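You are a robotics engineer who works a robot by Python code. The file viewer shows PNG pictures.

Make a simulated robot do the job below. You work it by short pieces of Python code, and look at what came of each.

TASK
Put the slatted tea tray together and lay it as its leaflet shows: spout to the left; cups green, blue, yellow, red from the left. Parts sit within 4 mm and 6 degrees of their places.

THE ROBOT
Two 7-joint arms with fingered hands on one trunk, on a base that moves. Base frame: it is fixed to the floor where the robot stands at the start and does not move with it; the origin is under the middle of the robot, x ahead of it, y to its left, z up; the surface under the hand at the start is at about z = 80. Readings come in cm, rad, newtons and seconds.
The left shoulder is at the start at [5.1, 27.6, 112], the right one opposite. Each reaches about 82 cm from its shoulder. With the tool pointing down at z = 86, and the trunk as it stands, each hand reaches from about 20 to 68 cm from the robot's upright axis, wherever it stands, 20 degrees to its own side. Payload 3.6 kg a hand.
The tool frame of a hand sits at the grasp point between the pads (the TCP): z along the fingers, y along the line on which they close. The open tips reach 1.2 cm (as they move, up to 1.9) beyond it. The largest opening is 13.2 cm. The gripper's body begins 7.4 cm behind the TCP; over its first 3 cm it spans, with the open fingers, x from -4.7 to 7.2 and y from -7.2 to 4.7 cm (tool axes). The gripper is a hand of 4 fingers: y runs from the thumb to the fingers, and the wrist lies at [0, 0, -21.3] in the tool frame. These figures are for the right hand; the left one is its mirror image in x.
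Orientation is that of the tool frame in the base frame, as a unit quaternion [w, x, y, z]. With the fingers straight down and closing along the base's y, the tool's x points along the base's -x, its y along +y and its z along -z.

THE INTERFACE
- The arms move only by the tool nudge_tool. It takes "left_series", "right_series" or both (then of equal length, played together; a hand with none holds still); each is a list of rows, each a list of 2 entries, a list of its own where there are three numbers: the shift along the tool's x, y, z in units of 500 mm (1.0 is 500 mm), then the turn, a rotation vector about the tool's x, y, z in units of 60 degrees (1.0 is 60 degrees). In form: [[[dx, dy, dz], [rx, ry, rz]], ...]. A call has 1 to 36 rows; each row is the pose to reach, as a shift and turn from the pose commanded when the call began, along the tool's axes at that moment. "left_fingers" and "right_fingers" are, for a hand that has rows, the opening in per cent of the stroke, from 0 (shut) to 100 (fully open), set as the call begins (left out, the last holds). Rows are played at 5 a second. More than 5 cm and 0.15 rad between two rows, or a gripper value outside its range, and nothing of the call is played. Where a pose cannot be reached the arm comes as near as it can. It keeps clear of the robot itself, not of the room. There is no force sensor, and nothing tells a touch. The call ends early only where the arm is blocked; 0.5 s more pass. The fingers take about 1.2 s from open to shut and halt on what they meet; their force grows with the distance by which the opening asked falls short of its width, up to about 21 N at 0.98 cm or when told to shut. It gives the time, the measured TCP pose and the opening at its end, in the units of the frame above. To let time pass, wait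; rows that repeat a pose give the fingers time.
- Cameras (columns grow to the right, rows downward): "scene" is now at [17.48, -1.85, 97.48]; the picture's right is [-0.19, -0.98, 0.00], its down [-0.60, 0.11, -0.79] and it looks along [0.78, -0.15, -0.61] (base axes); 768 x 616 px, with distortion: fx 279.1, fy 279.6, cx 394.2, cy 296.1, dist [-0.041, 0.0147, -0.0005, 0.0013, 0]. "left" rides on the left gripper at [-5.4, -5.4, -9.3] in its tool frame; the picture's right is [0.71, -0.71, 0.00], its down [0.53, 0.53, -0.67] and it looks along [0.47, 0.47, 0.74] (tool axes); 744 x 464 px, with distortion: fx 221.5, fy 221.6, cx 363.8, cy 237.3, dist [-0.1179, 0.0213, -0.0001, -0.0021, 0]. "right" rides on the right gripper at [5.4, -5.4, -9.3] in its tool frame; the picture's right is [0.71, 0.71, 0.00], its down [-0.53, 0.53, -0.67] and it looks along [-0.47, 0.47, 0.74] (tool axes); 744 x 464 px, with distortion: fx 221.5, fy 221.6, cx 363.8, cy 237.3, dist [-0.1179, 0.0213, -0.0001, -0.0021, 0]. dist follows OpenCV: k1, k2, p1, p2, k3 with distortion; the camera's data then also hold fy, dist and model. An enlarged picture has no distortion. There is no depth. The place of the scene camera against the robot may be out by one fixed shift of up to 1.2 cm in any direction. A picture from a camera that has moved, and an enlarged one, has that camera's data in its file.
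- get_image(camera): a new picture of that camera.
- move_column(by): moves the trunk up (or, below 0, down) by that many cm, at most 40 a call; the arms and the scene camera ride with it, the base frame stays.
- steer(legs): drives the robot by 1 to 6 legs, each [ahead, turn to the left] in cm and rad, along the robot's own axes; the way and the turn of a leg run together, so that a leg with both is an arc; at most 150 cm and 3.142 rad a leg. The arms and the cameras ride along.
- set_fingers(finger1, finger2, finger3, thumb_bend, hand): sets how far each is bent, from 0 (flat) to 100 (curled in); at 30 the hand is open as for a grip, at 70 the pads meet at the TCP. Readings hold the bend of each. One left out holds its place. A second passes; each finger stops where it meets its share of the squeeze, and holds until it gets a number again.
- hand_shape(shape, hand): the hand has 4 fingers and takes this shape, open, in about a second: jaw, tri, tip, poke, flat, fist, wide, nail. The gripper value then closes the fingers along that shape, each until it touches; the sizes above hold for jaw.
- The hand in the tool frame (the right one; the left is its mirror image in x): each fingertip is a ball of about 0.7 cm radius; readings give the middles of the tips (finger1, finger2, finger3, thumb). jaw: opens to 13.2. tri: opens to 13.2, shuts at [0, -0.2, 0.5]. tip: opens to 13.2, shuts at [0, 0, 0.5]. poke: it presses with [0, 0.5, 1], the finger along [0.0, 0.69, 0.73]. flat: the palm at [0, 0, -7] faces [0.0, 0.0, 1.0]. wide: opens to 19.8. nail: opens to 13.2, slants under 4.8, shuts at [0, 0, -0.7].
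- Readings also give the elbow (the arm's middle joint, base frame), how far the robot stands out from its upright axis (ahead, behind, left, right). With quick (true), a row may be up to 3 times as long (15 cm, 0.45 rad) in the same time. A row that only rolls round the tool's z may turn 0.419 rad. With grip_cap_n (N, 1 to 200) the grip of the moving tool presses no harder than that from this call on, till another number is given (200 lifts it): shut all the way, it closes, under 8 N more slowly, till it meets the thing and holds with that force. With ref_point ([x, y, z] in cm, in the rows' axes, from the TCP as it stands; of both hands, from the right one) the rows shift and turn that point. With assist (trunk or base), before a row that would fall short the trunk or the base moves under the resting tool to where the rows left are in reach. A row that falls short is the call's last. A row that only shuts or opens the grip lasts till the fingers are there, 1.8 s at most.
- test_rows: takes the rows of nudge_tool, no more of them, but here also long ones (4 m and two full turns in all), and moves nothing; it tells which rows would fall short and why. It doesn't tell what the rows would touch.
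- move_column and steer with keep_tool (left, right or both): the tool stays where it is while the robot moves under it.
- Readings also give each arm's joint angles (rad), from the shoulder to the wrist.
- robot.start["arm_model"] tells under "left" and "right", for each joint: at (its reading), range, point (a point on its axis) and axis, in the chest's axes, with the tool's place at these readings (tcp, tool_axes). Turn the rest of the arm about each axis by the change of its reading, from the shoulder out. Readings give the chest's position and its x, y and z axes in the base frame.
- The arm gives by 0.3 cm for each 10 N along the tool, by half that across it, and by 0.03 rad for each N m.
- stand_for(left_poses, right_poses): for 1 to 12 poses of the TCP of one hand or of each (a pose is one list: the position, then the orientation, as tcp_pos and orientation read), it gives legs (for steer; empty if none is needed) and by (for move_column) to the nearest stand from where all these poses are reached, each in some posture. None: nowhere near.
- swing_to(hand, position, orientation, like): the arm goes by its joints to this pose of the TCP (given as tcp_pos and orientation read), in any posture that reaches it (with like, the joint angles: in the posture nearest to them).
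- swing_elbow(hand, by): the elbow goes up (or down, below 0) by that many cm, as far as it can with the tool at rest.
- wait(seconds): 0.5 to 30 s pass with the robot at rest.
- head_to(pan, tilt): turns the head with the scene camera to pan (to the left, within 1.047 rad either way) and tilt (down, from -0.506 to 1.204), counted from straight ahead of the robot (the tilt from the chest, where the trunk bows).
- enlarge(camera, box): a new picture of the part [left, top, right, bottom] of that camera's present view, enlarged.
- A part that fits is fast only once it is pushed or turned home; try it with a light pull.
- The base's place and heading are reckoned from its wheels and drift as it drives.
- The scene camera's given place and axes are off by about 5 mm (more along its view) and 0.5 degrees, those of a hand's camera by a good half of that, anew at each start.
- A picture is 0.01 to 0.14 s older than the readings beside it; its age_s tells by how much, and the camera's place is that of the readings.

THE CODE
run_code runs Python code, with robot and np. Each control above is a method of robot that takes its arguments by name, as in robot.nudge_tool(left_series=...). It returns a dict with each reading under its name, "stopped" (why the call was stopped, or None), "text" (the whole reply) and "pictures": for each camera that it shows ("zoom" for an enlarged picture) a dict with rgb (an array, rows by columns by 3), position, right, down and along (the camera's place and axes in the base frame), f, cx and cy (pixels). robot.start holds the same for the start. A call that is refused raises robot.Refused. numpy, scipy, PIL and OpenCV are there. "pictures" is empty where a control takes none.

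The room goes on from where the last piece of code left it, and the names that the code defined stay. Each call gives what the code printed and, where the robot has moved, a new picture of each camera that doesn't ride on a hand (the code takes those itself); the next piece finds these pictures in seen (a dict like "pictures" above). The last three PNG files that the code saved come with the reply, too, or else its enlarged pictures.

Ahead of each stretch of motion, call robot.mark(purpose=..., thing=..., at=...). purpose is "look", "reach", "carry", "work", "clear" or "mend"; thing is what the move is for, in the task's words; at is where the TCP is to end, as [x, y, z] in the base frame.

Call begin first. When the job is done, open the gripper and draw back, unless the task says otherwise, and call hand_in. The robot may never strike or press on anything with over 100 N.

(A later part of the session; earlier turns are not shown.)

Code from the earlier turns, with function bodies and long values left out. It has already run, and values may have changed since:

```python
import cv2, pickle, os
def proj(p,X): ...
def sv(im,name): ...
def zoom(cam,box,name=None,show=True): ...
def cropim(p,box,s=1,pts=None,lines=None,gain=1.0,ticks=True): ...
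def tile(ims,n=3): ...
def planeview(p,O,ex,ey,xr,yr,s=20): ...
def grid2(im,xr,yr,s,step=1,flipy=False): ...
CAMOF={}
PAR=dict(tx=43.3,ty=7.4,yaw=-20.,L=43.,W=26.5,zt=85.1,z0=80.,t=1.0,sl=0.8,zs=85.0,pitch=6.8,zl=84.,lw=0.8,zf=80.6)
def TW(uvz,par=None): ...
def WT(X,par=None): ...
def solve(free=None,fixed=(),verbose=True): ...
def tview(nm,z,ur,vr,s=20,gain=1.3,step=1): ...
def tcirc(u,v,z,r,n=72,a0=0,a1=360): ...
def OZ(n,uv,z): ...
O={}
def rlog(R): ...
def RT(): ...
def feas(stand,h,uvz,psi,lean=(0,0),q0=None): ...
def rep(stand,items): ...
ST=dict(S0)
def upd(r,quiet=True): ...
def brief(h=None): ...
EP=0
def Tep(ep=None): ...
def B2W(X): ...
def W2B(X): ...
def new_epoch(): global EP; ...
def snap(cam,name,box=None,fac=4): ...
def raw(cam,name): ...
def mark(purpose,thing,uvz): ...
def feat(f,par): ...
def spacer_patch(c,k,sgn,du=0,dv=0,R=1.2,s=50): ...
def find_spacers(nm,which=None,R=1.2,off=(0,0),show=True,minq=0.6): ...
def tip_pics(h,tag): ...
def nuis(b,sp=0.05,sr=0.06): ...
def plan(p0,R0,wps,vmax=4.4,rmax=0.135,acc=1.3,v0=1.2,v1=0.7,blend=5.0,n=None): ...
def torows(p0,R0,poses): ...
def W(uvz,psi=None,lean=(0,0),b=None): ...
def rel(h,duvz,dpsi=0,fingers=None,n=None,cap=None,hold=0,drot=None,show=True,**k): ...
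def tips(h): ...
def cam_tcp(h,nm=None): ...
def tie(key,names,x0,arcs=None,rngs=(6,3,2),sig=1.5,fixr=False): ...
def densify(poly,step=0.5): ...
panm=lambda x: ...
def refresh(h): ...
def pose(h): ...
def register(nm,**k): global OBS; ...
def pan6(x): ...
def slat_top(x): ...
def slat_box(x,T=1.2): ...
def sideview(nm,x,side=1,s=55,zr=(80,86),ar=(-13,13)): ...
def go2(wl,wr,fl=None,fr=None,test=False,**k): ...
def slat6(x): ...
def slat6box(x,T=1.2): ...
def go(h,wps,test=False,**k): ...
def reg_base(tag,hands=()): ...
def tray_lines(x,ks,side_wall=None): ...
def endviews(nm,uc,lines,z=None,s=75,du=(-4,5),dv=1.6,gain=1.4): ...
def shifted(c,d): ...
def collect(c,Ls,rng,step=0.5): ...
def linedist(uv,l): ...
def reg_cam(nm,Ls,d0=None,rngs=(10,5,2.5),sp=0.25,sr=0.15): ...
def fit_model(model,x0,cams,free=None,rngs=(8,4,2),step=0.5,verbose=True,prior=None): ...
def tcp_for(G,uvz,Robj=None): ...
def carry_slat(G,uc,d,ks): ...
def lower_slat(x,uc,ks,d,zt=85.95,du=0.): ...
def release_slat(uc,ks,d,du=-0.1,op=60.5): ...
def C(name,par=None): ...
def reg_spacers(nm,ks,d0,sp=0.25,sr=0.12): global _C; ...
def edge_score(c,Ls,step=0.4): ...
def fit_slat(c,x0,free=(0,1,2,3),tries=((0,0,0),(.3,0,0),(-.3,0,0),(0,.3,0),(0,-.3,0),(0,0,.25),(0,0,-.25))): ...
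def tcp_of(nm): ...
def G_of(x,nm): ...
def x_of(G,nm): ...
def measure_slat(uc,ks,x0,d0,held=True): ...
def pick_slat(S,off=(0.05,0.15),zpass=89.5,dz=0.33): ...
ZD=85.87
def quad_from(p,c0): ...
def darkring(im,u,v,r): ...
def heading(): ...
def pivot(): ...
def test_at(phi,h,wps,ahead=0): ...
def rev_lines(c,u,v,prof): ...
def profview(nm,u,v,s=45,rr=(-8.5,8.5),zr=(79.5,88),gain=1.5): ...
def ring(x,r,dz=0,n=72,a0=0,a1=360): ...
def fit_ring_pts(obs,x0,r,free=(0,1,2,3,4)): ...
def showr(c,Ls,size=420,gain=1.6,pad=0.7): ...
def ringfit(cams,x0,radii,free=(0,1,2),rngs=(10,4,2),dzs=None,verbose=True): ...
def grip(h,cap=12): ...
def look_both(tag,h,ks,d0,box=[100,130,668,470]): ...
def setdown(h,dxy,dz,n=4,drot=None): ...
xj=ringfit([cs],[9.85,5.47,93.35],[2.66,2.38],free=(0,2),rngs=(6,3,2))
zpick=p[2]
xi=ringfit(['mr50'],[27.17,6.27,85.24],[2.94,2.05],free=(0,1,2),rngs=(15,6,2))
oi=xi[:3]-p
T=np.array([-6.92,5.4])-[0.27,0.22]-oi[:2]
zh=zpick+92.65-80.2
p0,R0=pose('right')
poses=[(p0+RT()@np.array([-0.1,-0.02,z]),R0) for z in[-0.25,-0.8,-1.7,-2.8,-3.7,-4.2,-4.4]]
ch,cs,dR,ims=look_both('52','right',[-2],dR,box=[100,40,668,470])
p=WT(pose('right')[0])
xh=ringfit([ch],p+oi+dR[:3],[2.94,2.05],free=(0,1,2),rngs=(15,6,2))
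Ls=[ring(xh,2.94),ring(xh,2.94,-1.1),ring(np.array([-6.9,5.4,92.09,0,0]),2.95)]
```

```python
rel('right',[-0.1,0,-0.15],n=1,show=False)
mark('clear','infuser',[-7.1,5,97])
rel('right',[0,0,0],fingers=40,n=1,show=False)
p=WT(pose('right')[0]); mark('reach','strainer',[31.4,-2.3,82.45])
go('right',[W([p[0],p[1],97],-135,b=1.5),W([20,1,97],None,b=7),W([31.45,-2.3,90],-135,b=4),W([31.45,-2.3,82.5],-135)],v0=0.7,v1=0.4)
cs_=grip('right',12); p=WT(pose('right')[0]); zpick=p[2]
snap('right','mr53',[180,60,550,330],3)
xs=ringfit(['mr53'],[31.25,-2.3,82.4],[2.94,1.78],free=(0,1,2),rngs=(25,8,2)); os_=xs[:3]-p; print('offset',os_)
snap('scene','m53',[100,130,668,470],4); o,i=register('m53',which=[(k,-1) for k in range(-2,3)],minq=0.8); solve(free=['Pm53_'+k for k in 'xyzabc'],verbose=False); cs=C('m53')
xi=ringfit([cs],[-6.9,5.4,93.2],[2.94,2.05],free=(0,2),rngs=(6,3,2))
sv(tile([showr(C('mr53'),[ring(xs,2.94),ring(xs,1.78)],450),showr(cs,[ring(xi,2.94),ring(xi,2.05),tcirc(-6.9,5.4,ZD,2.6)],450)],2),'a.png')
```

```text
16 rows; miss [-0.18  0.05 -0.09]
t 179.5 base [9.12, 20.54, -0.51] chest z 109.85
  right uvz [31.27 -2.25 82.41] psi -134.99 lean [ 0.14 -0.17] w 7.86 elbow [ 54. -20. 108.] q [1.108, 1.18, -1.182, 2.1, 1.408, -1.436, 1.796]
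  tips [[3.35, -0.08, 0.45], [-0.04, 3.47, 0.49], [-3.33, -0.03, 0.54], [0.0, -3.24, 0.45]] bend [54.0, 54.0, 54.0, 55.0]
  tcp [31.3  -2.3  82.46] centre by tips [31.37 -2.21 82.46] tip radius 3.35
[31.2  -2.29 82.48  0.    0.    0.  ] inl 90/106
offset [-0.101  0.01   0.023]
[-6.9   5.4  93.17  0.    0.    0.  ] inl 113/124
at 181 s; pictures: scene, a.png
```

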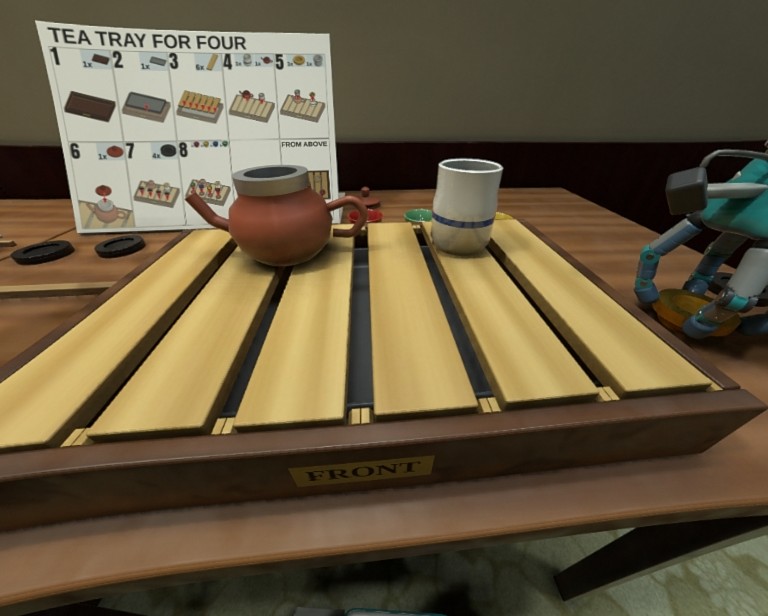

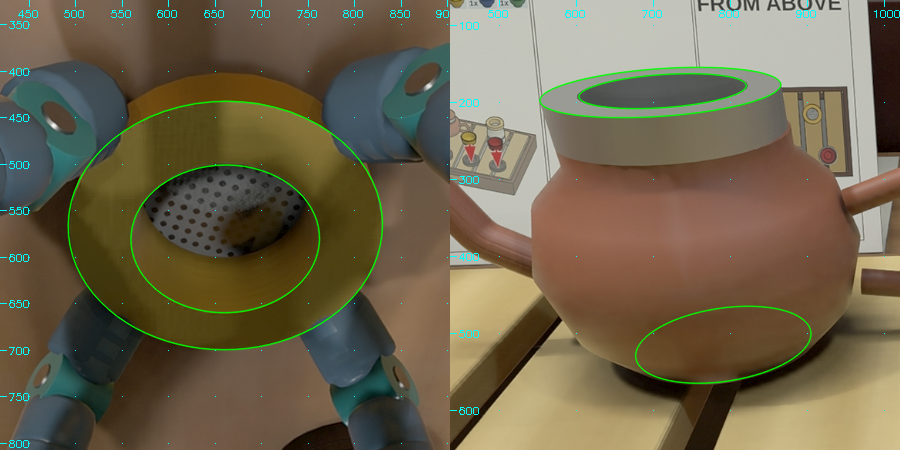

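```python
T=np.array([9.86,5.47])-[0.35,0.36]-os_[:2]; zh=zpick+93.9-80.2
mark('carry','strainer',[T[0],T[1],94.6])
go('right',[W([p[0],p[1],98.2],-135,b=7),W([T[0],T[1],98.2],-135,b=1.8),W([T[0],T[1],zh],-135)],v0=0.6,v1=0.5); tips('right')
ch,cs,dR,ims=look_both('54','right',[1],np.array([0.35,0.36,0,0,0,0]),box=[200,40,668,470])
p=WT(pose('right')[0]); xh=ringfit([ch],p+os_+dR[:3],[2.94,1.78],free=(0,1,2),rngs=(15,6,2))
J=np.array([9.84,5.47,93.38,0,0])
Ls=[ring(xh,2.94),ring(xh,2.94,-1.15),ring(xh,2.1,-2.2),ring(J,2.66),ring(J,2.38)]
sv(tile([showr(ch,Ls,600),showr(cs,Ls,600)],2),'a.png')
```

```text
12 rows; miss [-0.08  0.14  0.01]
t 183.9 base [9.12, 20.54, -0.51] chest z 109.59
  right uvz [ 9.53  5.24 96.17] psi -134.94 lean [-0.06  0.15] w 5.21 elbow [ 36.  -6. 114.] q [1.627, 0.565, -1.169, 1.632, 1.66, -1.677, 2.049]
  tips [[3.35, -0.08, 0.45], [-0.04, 3.47, 0.49], [-3.33, -0.03, 0.54], [0.0, -3.24, 0.45]] bend [54.0, 54.0, 54.0, 55.0]
mr54 camera offset [ 0.44  0.4  -0.04  0.03 -0.02 -0.01] marks 4 res 0.4
[ 9.83  5.61 96.16  0.    0.    0.  ] inl 87/105
at 184 s; pictures: scene, a.png
```

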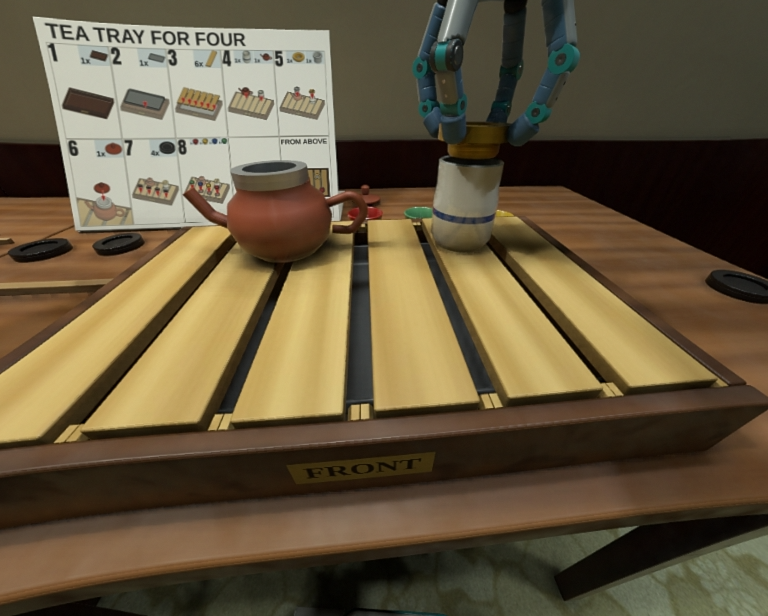

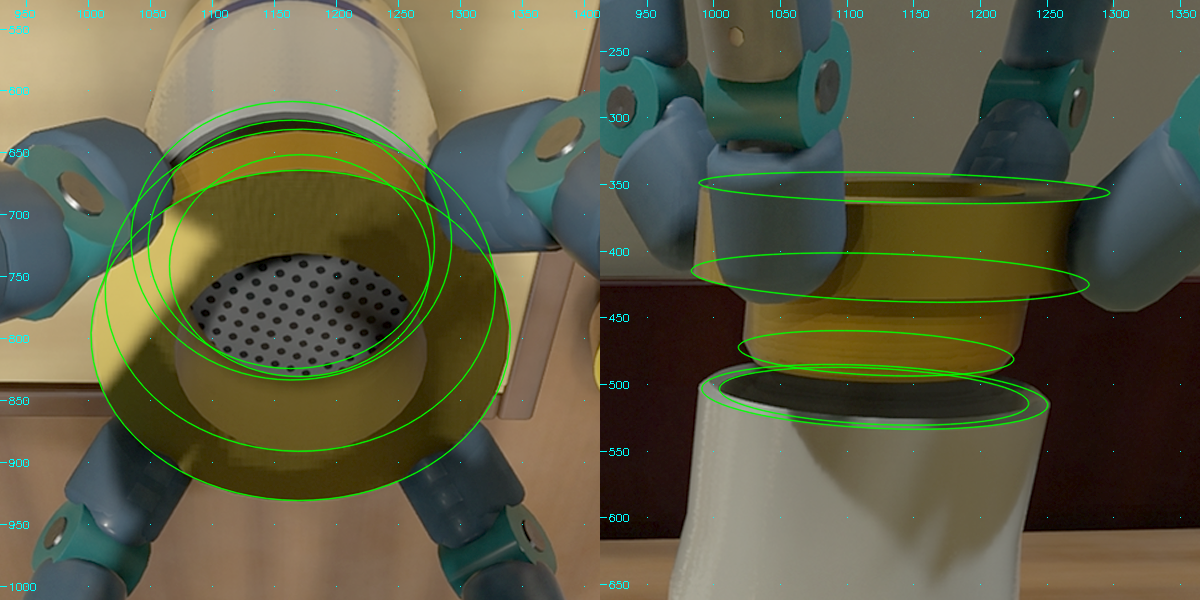

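```python
setdown('right',[0.0,-0.13],-1.62,n=4)
ch,cs,dR,ims=look_both('55','right',[1],dR,box=[200,40,668,470])
p=WT(pose('right')[0]); xh=ringfit([ch],p+os_+dR[:3],[2.94,1.78],free=(0,1,2),rngs=(15,6,2))
sv(tile([showr(cs,[ring(xh,2.94)],450),showr(cs,[ring(xh,2.94),tcirc(9.84,5.47,ZD,2.0)],450)],2),'a.png')
```

```text
miss [ 0.2  -0.03 -0.  ]
t 185.2 base [9.12, 20.54, -0.51] chest z 109.59
  right uvz [ 9.73  5.07 94.54] psi -134.96 lean [-0.04  0.1 ] w 5.21 elbow [ 36.  -6. 113.] q [1.599, 0.564, -1.185, 1.653, 1.634, -1.655, 2.058]
mr55 camera offset [ 0.16  0.32  0.03  0.01 -0.01  0.03] marks 4 res 0.4
[ 9.81  5.37 94.6   0.    0.    0.  ] inl 83/108
at 185 s; pictures: scene, a.png
```

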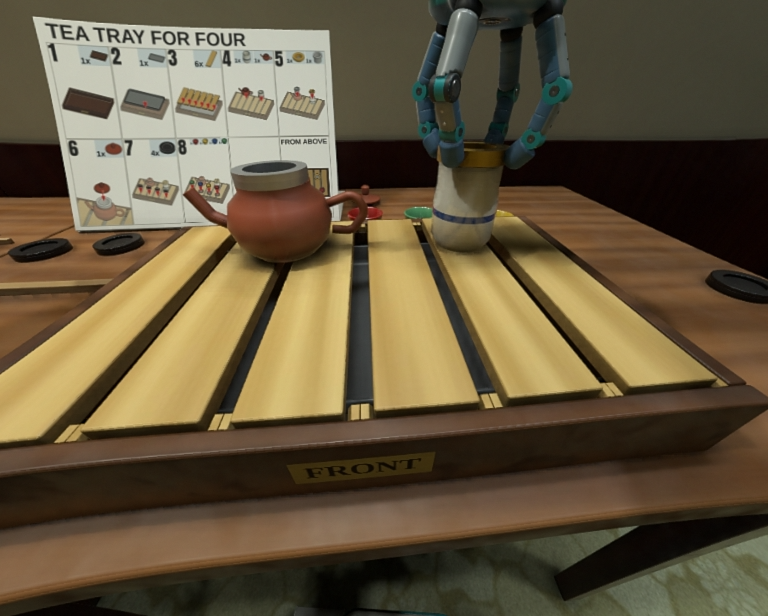

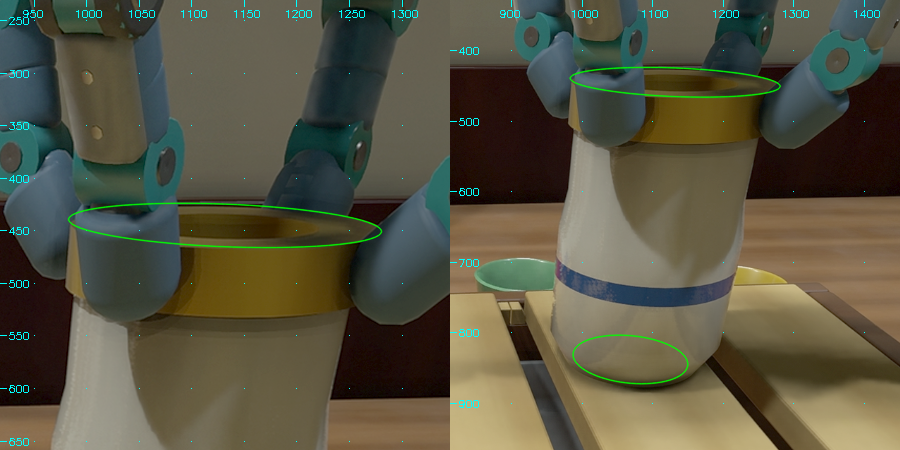

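```python
LEAN=(6,-3)
for phi in(31,34): test_at(phi,'right',[W([3,24,100],-45),W([1.3,37,90],-45,LEAN),W([.55,37.8,82.7],-45,LEAN),W([1.5,35,100],-45,LEAN),W([-7,5.4,100],-45,LEAN),W([-7,5.4,95],-45,LEAN)])
mark('clear','strainer',[9.7,5.1,99])
rel('right',[0,0,0],fingers=40,n=1,show=False)
p=WT(pose('right')[0]); mark('reach','lid',[0.55,37.2,83])
go('right',[W([p[0],p[1],99.5],-135,b=2.0),W([38,7,100],-87)],v0=0.7)
r=upd(robot.steer(legs=[[0.,float(np.radians(34-heading()))]])); new_epoch()
r=upd(robot.head_to(pan=-0.6,tilt=0.6))
def reg_base(tag,hands=()):
    snap('scene','m'+tag,[0,130,768,480],3); o,i=register('m'+tag,R=1.3,minq=0.85); print('scene marks',len(o))
    for h in hands:
        n='m'+h[0]+tag; snap(h,n,[0,0,744,340],3); o,i2=register(n,R=1.3,minq=0.85); print(h,'marks',len(o)); i+=i2
    solve(free=['e%d_%s'%(EP,k) for k in 'xya']+[k for k in PAR if k.startswith('P') and CAMOF[k[1:-2]][1]==EP],verbose=False)
    print([round(PAR['e%d_%s'%(EP,k)],2) for k in 'xya'],'stand',WT(B2W(list(ST['robot x, y, heading'][:2])+[0])),heading())
    return i
ims=reg_base('56',['right']); brief()
sv(cv2.resize(tile(ims,7),None,fx=0.6,fy=0.6),'b.png')
sv(tview('mr56',81.06,(-14,16),(18,48),28,step=1),'a.png')
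```

```text
31 right every row is in reach
34 right every row is in reach
11 rows; miss [-0.16  0.19  0.01]
t 189.1 base [9.12, 20.54, -0.51] chest z 109.82
  right uvz [ 37.84   7.19 100.01] psi -86.93 lean [ 0.27 -0.1 ] w 7.93 elbow [ 53. -17. 115.] q [1.414, 1.173, -1.002, 1.621, 1.684, -1.778, 0.581]
scene marks 12
right marks 0
[-0.17, 0.48, 0.47] stand [  1.924 -35.62    0.   ] 34.07132749259907
t 193.2 base [9.63, 17.72, 0.229] chest z 109.84
  left uvz [-56.09 -23.85  99.81] psi -2.83 lean [ 0.09 -0.01] w 7.6 elbow [-53. -53. 119.] q [1.492, 1.595, -1.255, 1.862, -1.299, 1.599, -1.607]
  right uvz [  0.72  23.36 100.03] psi -45.08 lean [0.19 0.17] w 7.93 elbow [ 28.  15. 115.] q [1.415, 1.169, -1.002, 1.618, 1.684, -1.782, 0.583]
at 193 s; pictures: scene, b.png, a.png
```

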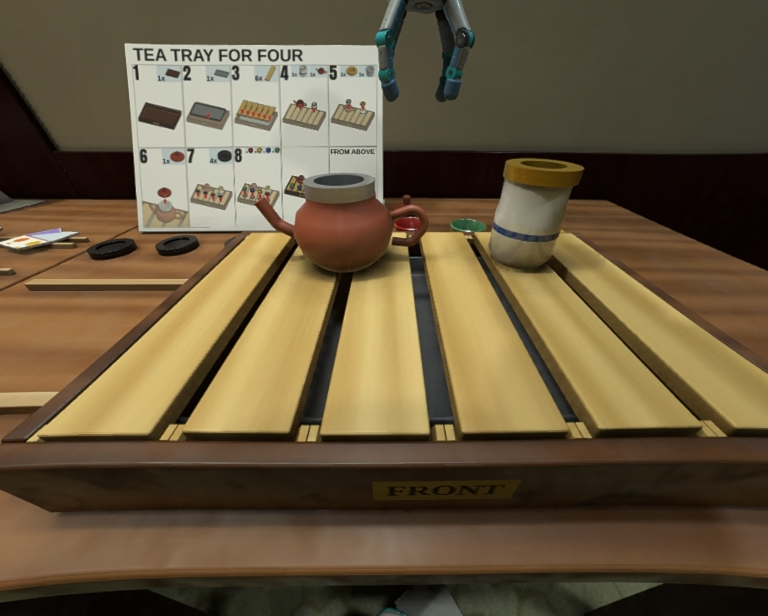

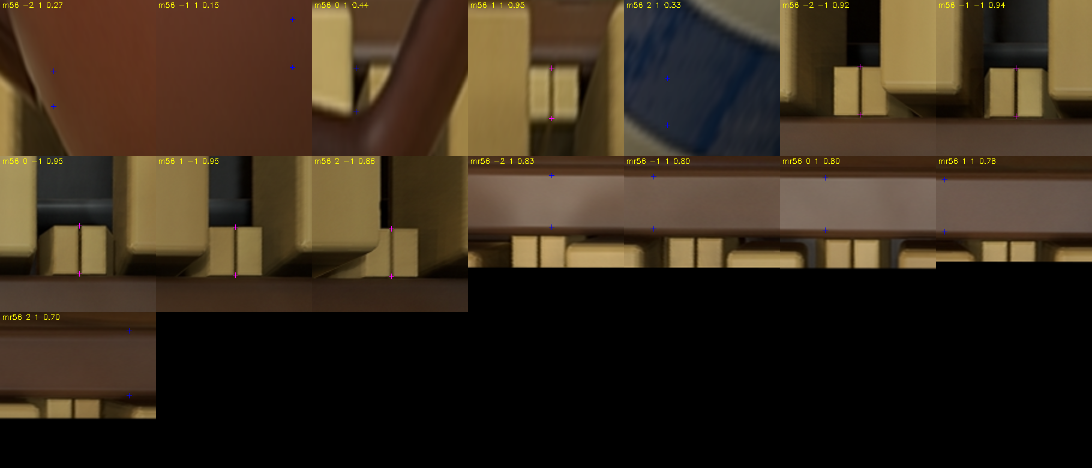

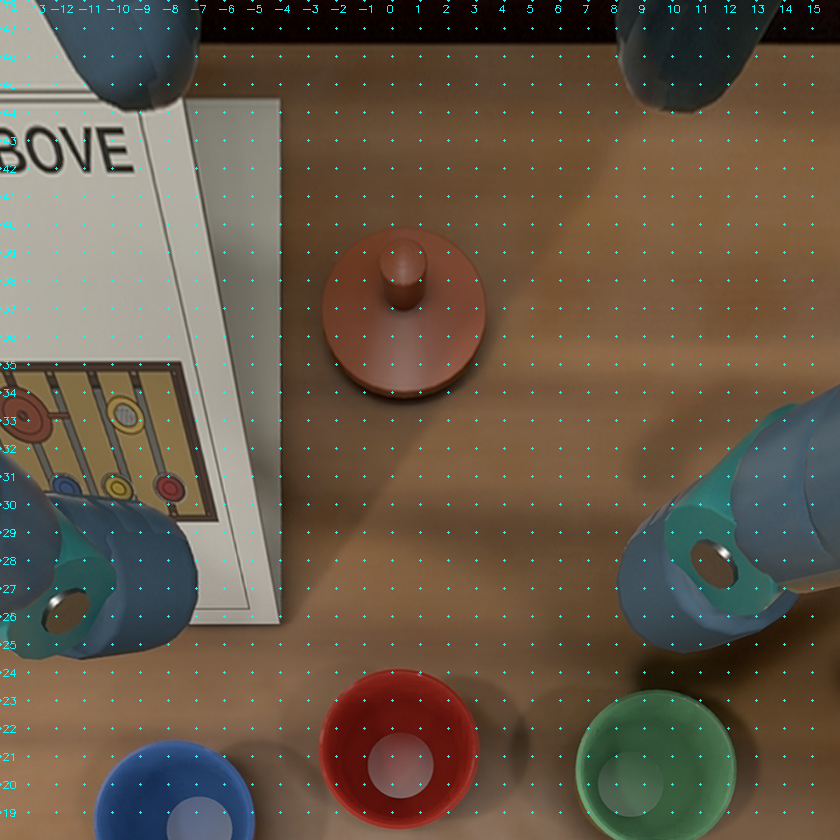

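```python
xl=ringfit(['mr56'],[0.42,36.95,81.06],[2.93],free=(0,1),rngs=(5,3,2))
sv(tile([profview('m3',0.56,37.21,s=100,rr=(-3.5,3.5),zr=(79,84)),profview('mr43',0.56-0.23,37.21-0.2,s=100,rr=(-3.5,3.5),zr=(78,83.9))],2),'a.png')
# outline of the hand, seen from the front by the scene camera, at the present opening
z=zoom('scene',[360,0,490,104],'z1',False); CAMOF['z1']=('scene',EP)
c=C('m52'); im=planeview(c,TW([-6.8,5.4,0]),RT()[:,0],[0,0,-1],(-8,8),(-103,-90),45); sv(grid2(im,(-8,8),(-103,-90),45,1,flipy=True),'b.png')
```

```text
[ 0.4  36.95 81.06  0.    0.    0.  ] inl 76/76
at 193 s; pictures: a.png, b.png
```

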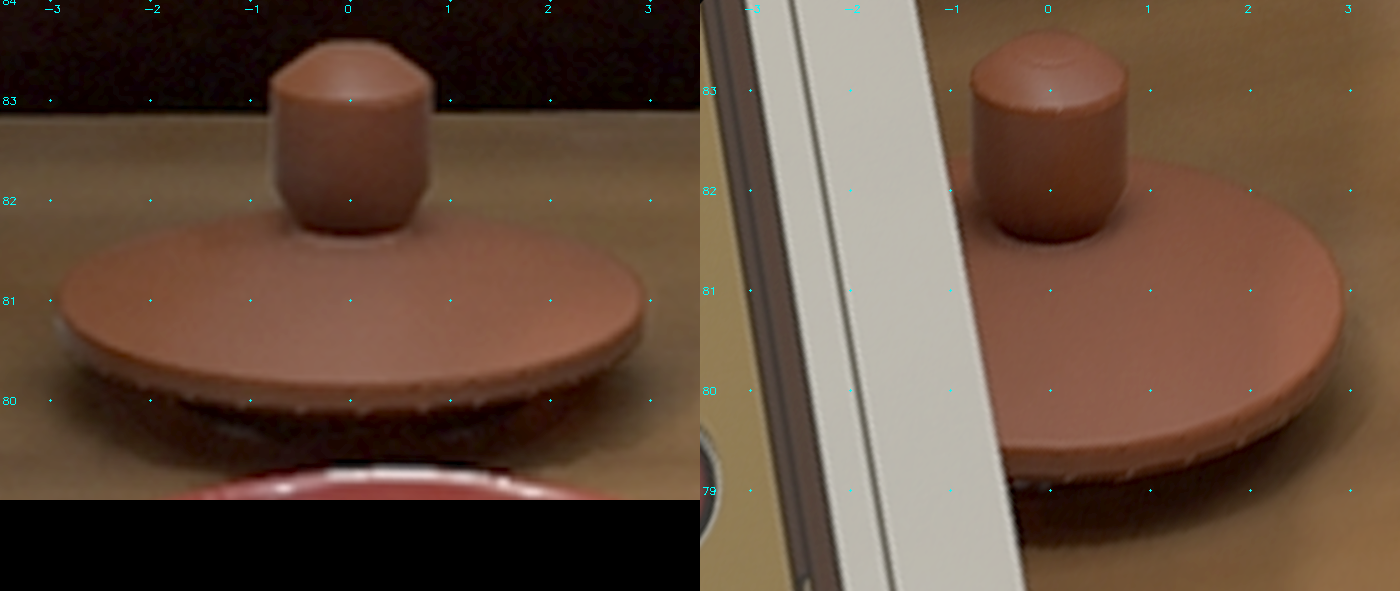

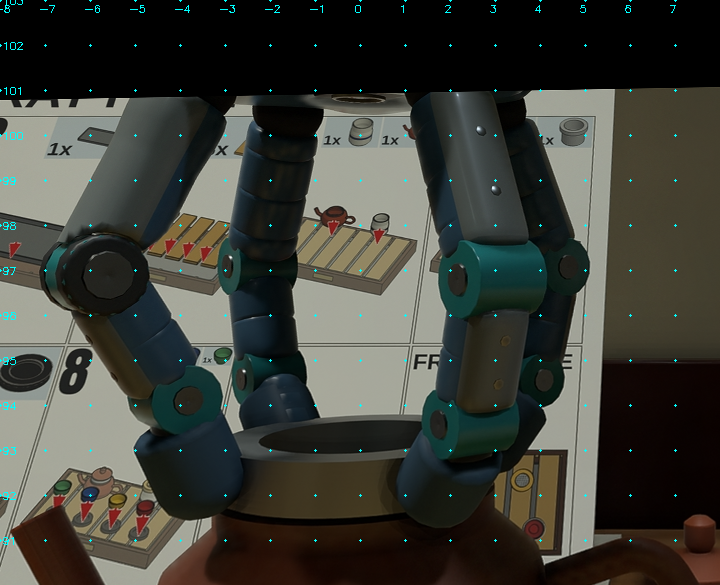

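```python
LEAN=(7,-3)
mark('reach','lid',[0.42,37.1,83.2])
go('right',[W([3.2,35,94],-45,LEAN,b=5),W([0.75,36.97,85.9],-45,LEAN)],fingers=18,v1=0.5); tips('right')
snap('right','mr57',[0,0,744,400],3)
xl=ringfit(['mr57'],[0.4,36.95,81.06],[2.93],free=(0,1,2),rngs=(14,5,2))
c=C('mr57'); sv(cropim(c,[0,0,c['rgb'].shape[1],c['rgb'].shape[0]],0.45,lines=[ring(xl,2.93),ring(xl,0.8,2.15)],gain=1.3),'a.png')
z=zoom('scene',[340,60,490,260],'z1')
```

```text
8 rows; miss [0.13 0.03 0.11]
t 195.1 base [9.63, 17.72, 0.227] chest z 109.84
  right uvz [ 0.88 37.   86.01] psi -44.98 lean [ 6.82 -2.94] w 3.49 elbow [ 24.  15. 108.] q [1.225, 0.965, -1.031, 1.033, 1.485, -1.438, 0.099]
  tips [[2.39, -0.03, 0.52], [0.08, 2.47, 0.54], [-2.51, 0.04, 0.51], [-0.04, -2.32, 0.53]] bend [60.0, 60.0, 60.0, 60.0]
[ 0.64 36.93 81.41  0.    0.    0.  ] inl 36/49
at 195 s; pictures: scene, a.png, z1.png
```

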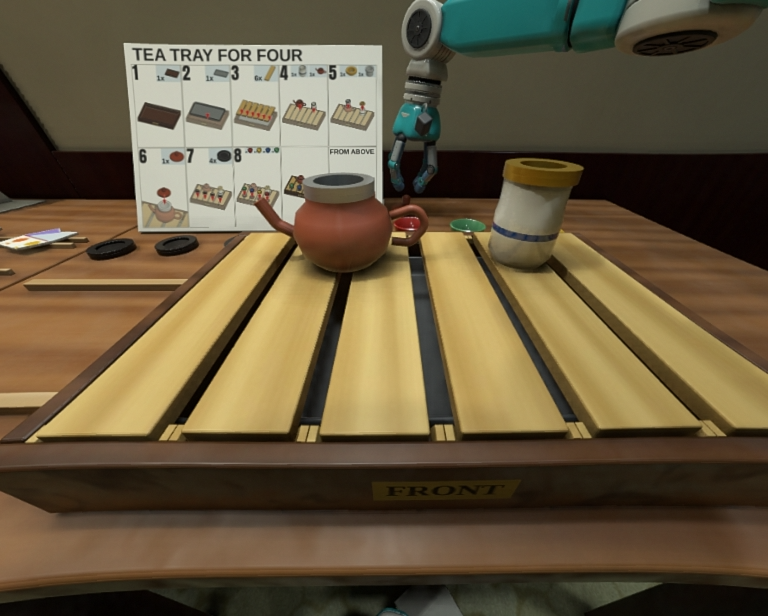

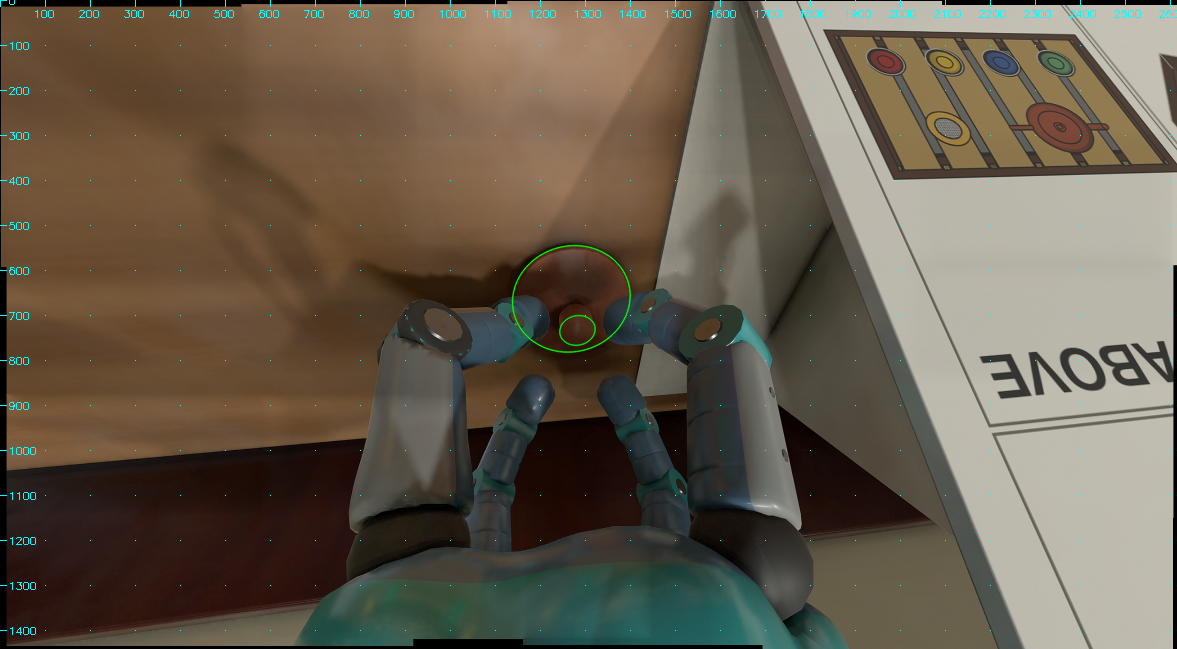

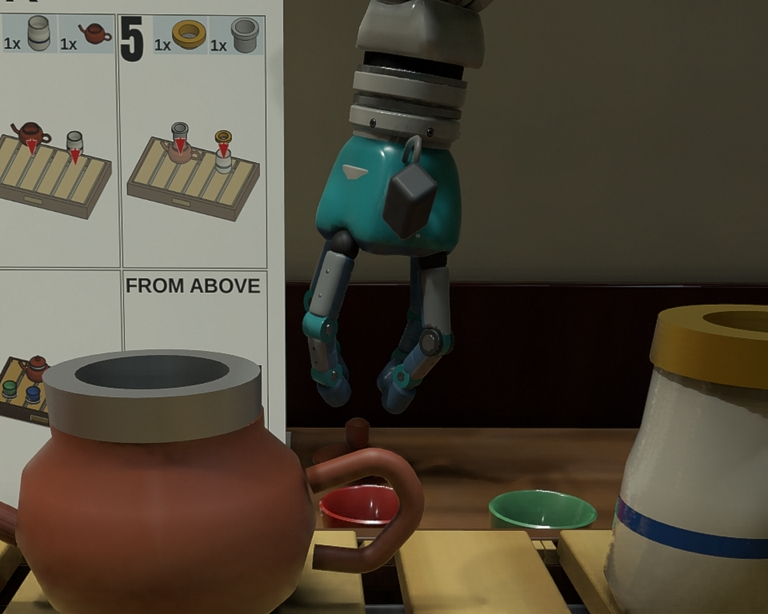

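```python
k=OZ('mr57',(1277,707),83.25); print(k)
xl=ringfit(['mr57'],[0.6,37.1,81.0],[2.93],free=(0,1),rngs=(8,4,2))
K=(k[:2]+xl[:2])/2
go('right',[W([K[0]+0.06,K[1]+0.1,83.2],-45,LEAN)],v0=0.6,v1=0.3)
cl=grip('right',9); p=WT(pose('right')[0]); zpick=p[2]
snap('right','mr58',[180,40,550,330],4)
xl=ringfit(['mr58'],[K[0],K[1],81.03],[2.93],free=(0,1),rngs=(14,6,2)); ol=xl[:3]-p; print('offset',ol)
c=C('mr58'); sv(showr(c,[ring(xl,2.93),ring(xl,0.8,2.15)],600),'a.png')
```

```text
[ 0.718 36.47  83.25 ]
[ 0.62 37.07 81.    0.    0.    0.  ] inl 36/39
3 rows; miss [-0.08  0.13  0.01]
t 196.1 base [9.63, 17.72, 0.227] chest z 109.64
  right uvz [ 0.65 37.   83.21] psi -44.96 lean [ 6.9  -3.01] w 3.55 elbow [ 24.  15. 107.] q [1.21, 0.948, -1.084, 1.011, 1.501, -1.374, 0.093]
  tips [[1.27, 0.01, 0.49], [-0.06, 1.26, 0.59], [-1.23, 0.03, 0.42], [0.01, -1.15, 0.54]] bend [67.0, 66.0, 67.0, 68.0]
  tcp [ 0.61 36.98 83.17] centre by tips [ 0.56 37.   83.18] tip radius 1.23
[ 0.55 36.87 81.03  0.    0.    0.  ] inl 29/41
offset [-0.059 -0.101 -2.139]
at 198 s; pictures: scene, a.png
```

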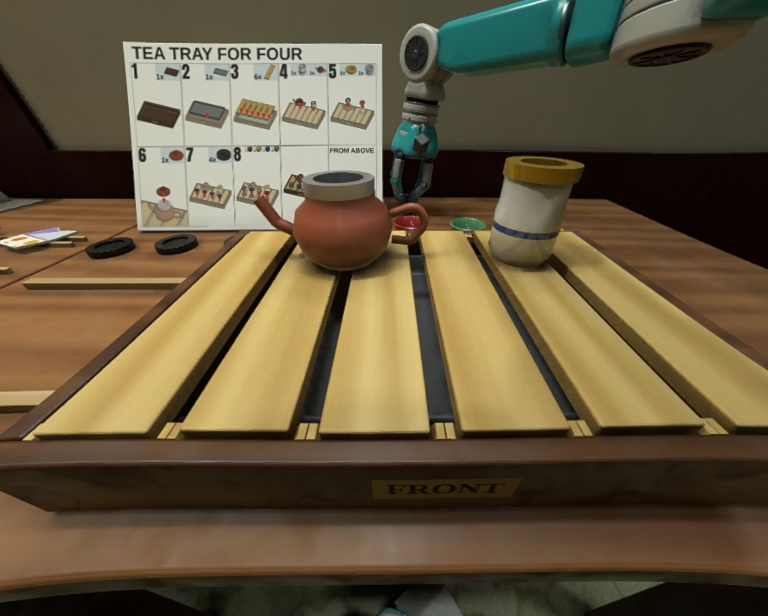

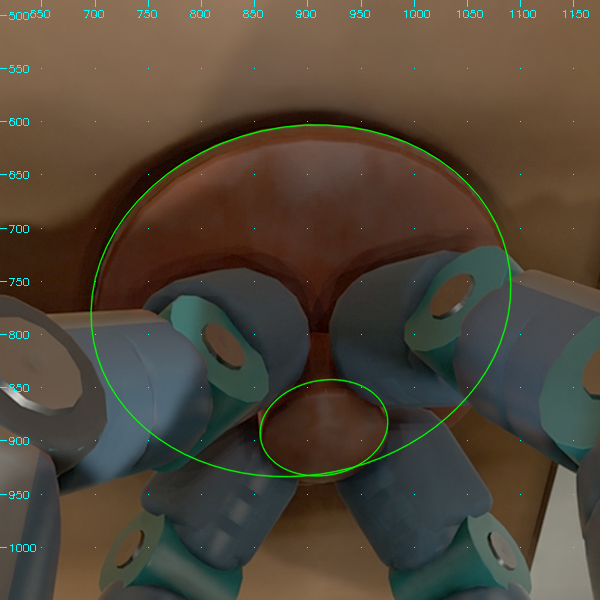

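```python
T=np.array([-6.92,5.4])-[0.05,0.2]-[-0.06,0.05]; zh=zpick+93.75-80.2
mark('carry','lid',[T[0],T[1],95.6])
go('right',[W([1.4,36.6,88],None,b=3),W([2,24,99],None,b=6),W([T[0],T[1],99],None,b=1.8),W([T[0],T[1],zh],-45,LEAN)],v0=0.6,v1=0.5); tips('right')
snap('right','mr59',[40,0,700,330],3); ch,dR,ims=reg_spacers('mr59',[-2,0,1],np.array([0.05,0.2,0,0,0,0]))
snap('scene','m59',[100,60,668,470],4); o,i=register('m59',which=[(k,-1) for k in range(-2,3)],minq=0.8); solve(free=['Pm59_'+k for k in 'xyzabc'],verbose=False); cs=C('m59')
p=WT(pose('right')[0]); x0=np.r_[p+[-0.06,0.05,-2.14]+dR[:3],0,0]; print(x0)
I_=np.array([-6.9,5.4,93.18,0,0])
Ls=[ring(x0,2.93),ring(x0,2.93,-0.28),ring(x0,1.75,-0.8),ring(I_,2.94),ring(I_,2.05)]
sv(tile([showr(ch,Ls,600),showr(cs,Ls,600)],2),'a.png'); sv(tile(ims,6),'b.png')
```

```text
14 rows; miss [ 0.31 -0.27 -0.14]
t 201.3 base [9.63, 17.72, 0.227] chest z 109.57
  right uvz [-6.6   4.88 96.58] psi -44.52 lean [ 7.36 -3.12] w 0.0 elbow [ 22.  16. 113.] q [1.44, 0.984, -1.018, 2.175, 1.62, -1.625, 1.295]
  tips [[0.71, -0.03, 0.62], [-0.03, 0.57, 0.56], [-0.63, -0.07, 0.59], [0.0, -0.61, 0.61]] bend [70.0, 70.0, 69.0, 70.0]
mr59 camera offset [ 0.04  0.18  0.02  0.01 -0.01  0.  ] marks 6 res 0.3
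[-6.623  5.108 94.458  0.     0.   ]
at 201 s; pictures: scene, a.png, b.png
```

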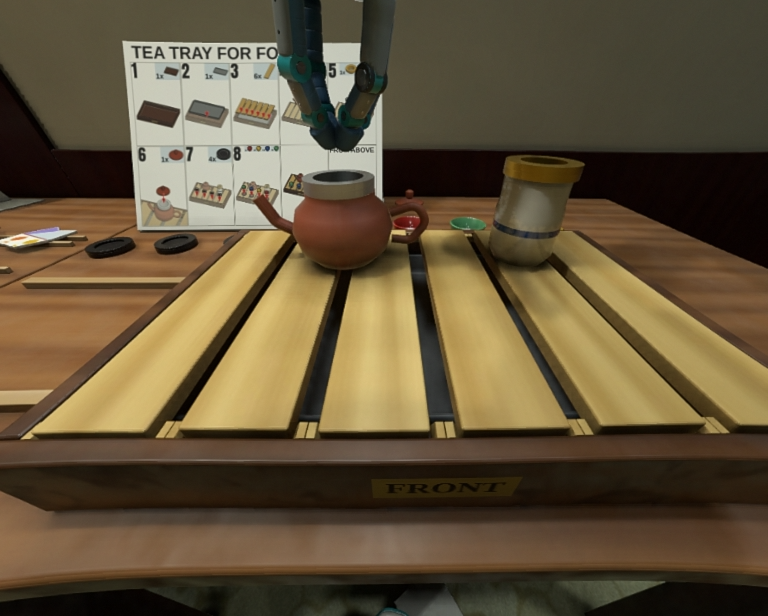

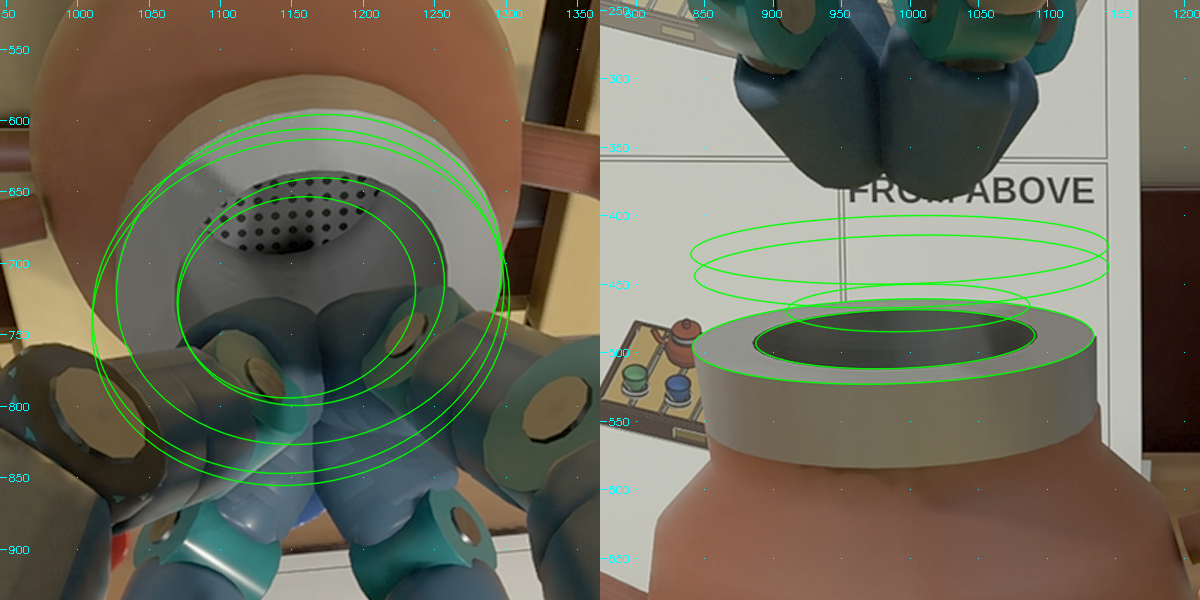

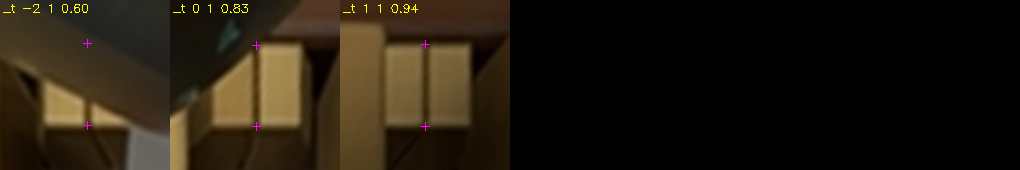

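```python
z=zoom('scene',[360,170,490,260],'z60',False); CAMOF['z60']=('scene',EP)
for k in 'xyzabc': PAR['Pz60_'+k]=PAR['Pm59_'+k]
c=C('z60'); L0=np.array([0.56,37.21,81.03,0,0])
Ls=[ring(L0,2.93),ring(L0,0.8,2.15)]+[ring(np.r_[WT([PAR[k+'_x'],PAR[k+'_y'],PAR[k+'_z']]),0,0],2.58) for k in('red','green')]
sv(cropim(c,[0,0,768,614],1.2,lines=Ls,gain=1.4),'a.png')
sv(tview(ch,81.03,(-10,14),(14,46),24,step=1),'b.png')
```

```text
at 201 s; pictures: a.png, b.png
```

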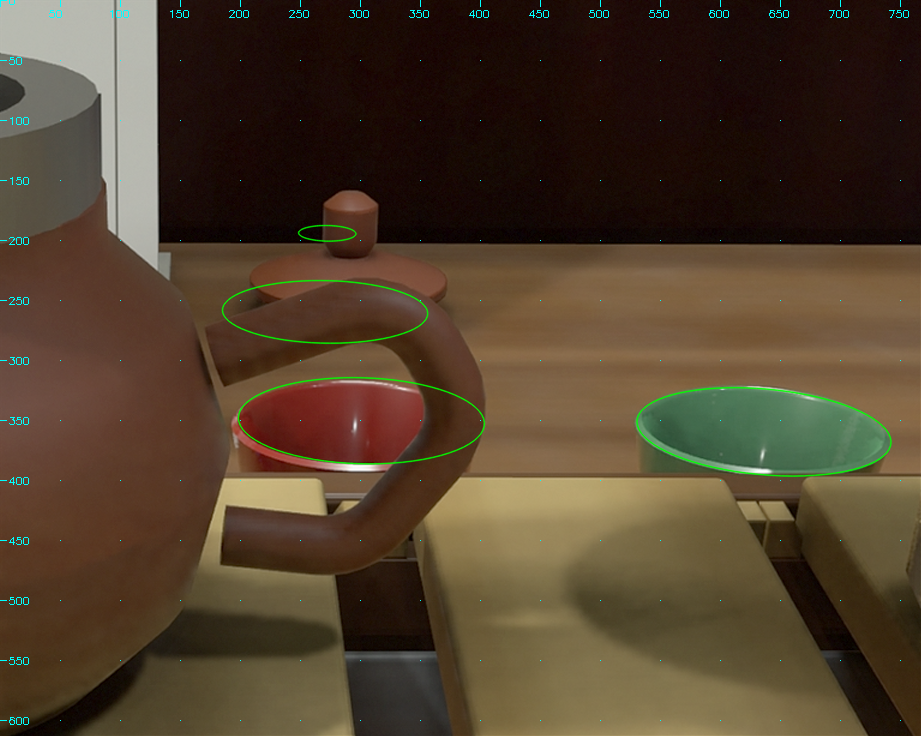

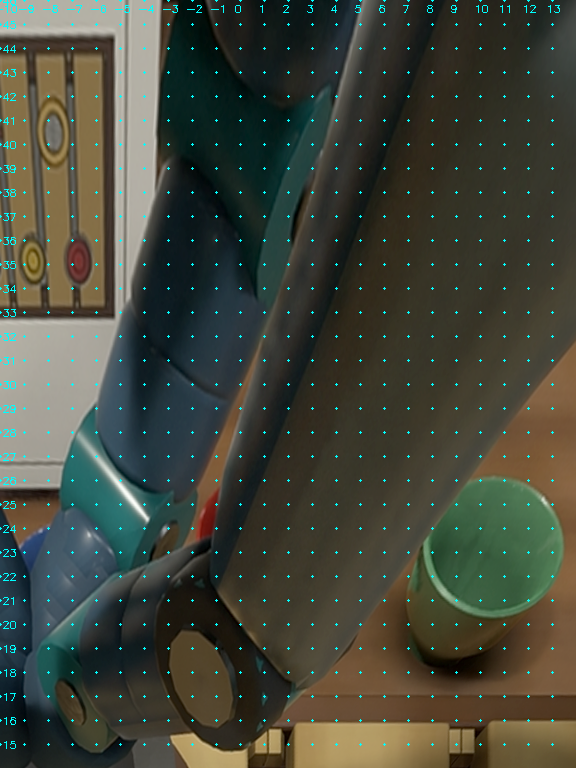

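```python
k=OZ('z60',(292,168),83.2); print('knob',k)
a=cropim(C('m56'),[1130,150,1500,330],2.4,gain=1.4,ticks=False,lines=[ring(np.r_[WT([PAR[q+'_x'],PAR[q+'_y'],PAR[q+'_z']]),0,0],2.58) for q in('red','green')])
c=C('m59'); u,v=proj(c,TW([4,24,83])); b=cropim(c,[u-250,v-150,u+250,v+90],1.8,gain=1.4,ticks=False,lines=[ring(np.r_[WT([PAR[q+'_x'],PAR[q+'_y'],PAR[q+'_z']]),0,0],2.58) for q in('red','green')])
sv(tile([a,b],1),'a.png')
for ln in[(4,0),(4,-3),(5,-5),(5,-8)]:
    print(ln,end=' '); test_at(heading(),'right',[W([0,20,99],-45,ln),W([k[0]+2,k[1]-3,92],-45,ln),W([k[0],k[1]+0.5,83.2],-45,ln)])
```

```text
knob [ 1.411 40.493 83.2  ]
(4, 0) 33.95673593357291 right every row is in reach
(4, -3) 33.95673593357291 right every row is in reach
(5, -5) 33.95673593357291 right every row is in reach
(5, -8) 33.95673593357291 right every row is in reach
at 201 s; pictures: scene, a.png
```

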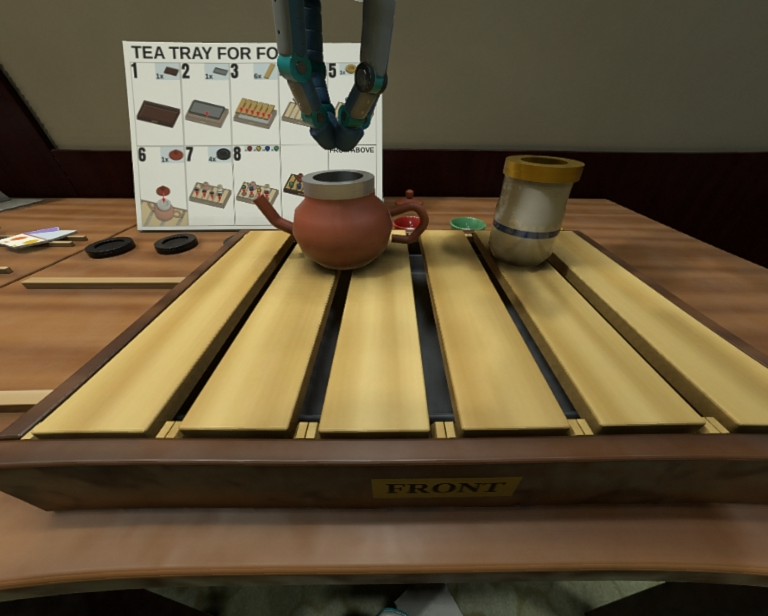

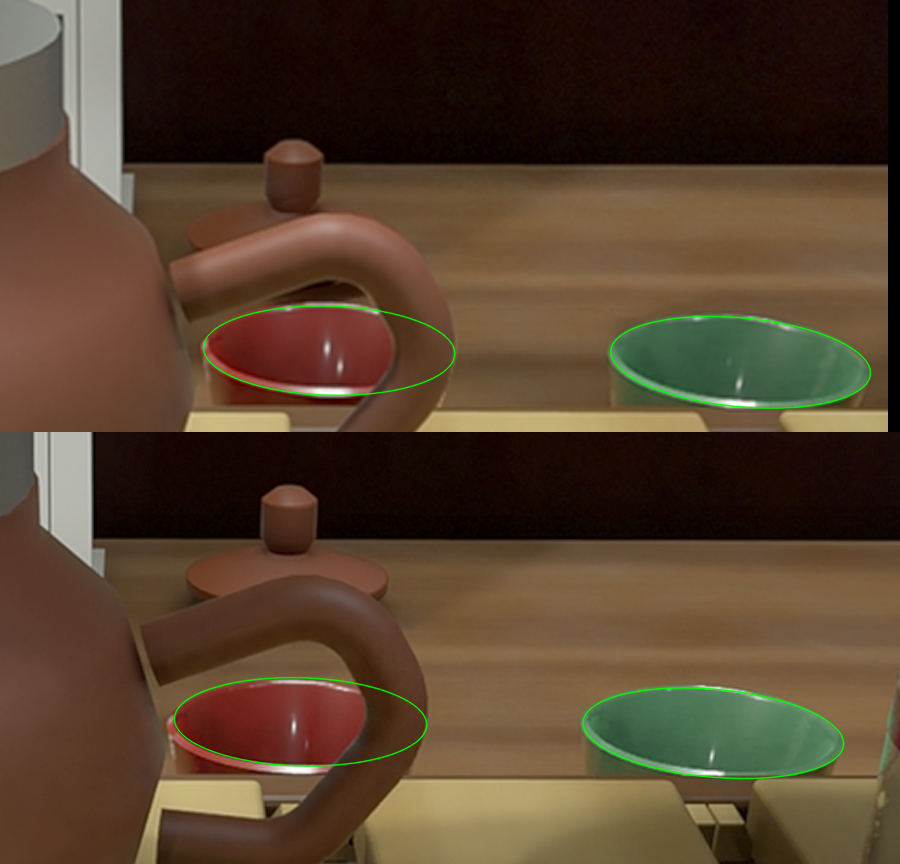

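```python
LEAN=(3,-1)
mark('mend','lid',[1.4,40.4,83.2])
p=WT(pose('right')[0])
go('right',[W([p[0],p[1]+1,99],None,b=2),W([3,26,98],-45,LEAN,b=8),W([3,38.5,91],None,b=4),W([1.5,40.35,85.6],-45,LEAN)],fingers=16,v0=0.8,v1=0.5); tips('right')
snap('right','mr61',[180,40,550,330],4)
c=C('mr61'); xl=ringfit([c],[1.4,40.35,81.03],[2.93],free=(0,1),rngs=(25,8,2))
z=zoom('scene',[370,150,460,222],'z61',False); CAMOF['z61']=('scene',EP)
for k in 'xyzabc': PAR['Pz61_'+k]=PAR['Pm59_'+k]
pR,RR=pose('right'); tp=[pR+RR@t for t in np.array(ST['right_fingertips'])]
sv(tile([showr(c,[ring(xl,2.93),ring(xl,0.8,2.15)],600),cropim(C('z61'),[0,0,768,614],1,pts=tp,gain=1.6)],2),'a.png')
```

```text
14 rows; miss [-0.14  0.23  0.24]
t 204.6 base [9.63, 17.72, 0.227] chest z 109.59
  right uvz [ 1.36 40.58 85.84] psi -44.89 lean [ 2.84 -0.98] w 3.19 elbow [ 17.  15. 109.] q [1.356, 0.768, -1.079, 0.539, 1.466, -1.501, -0.171]
  tips [[2.34, -0.03, 0.47], [-0.02, 2.16, 0.51], [-2.16, -0.03, 0.55], [-0.12, -2.34, 0.49]] bend [61.0, 60.0, 60.0, 60.0]
[ 1.31 40.12 81.03  0.    0.    0.  ] inl 35/44
at 205 s; pictures: scene, a.png
```

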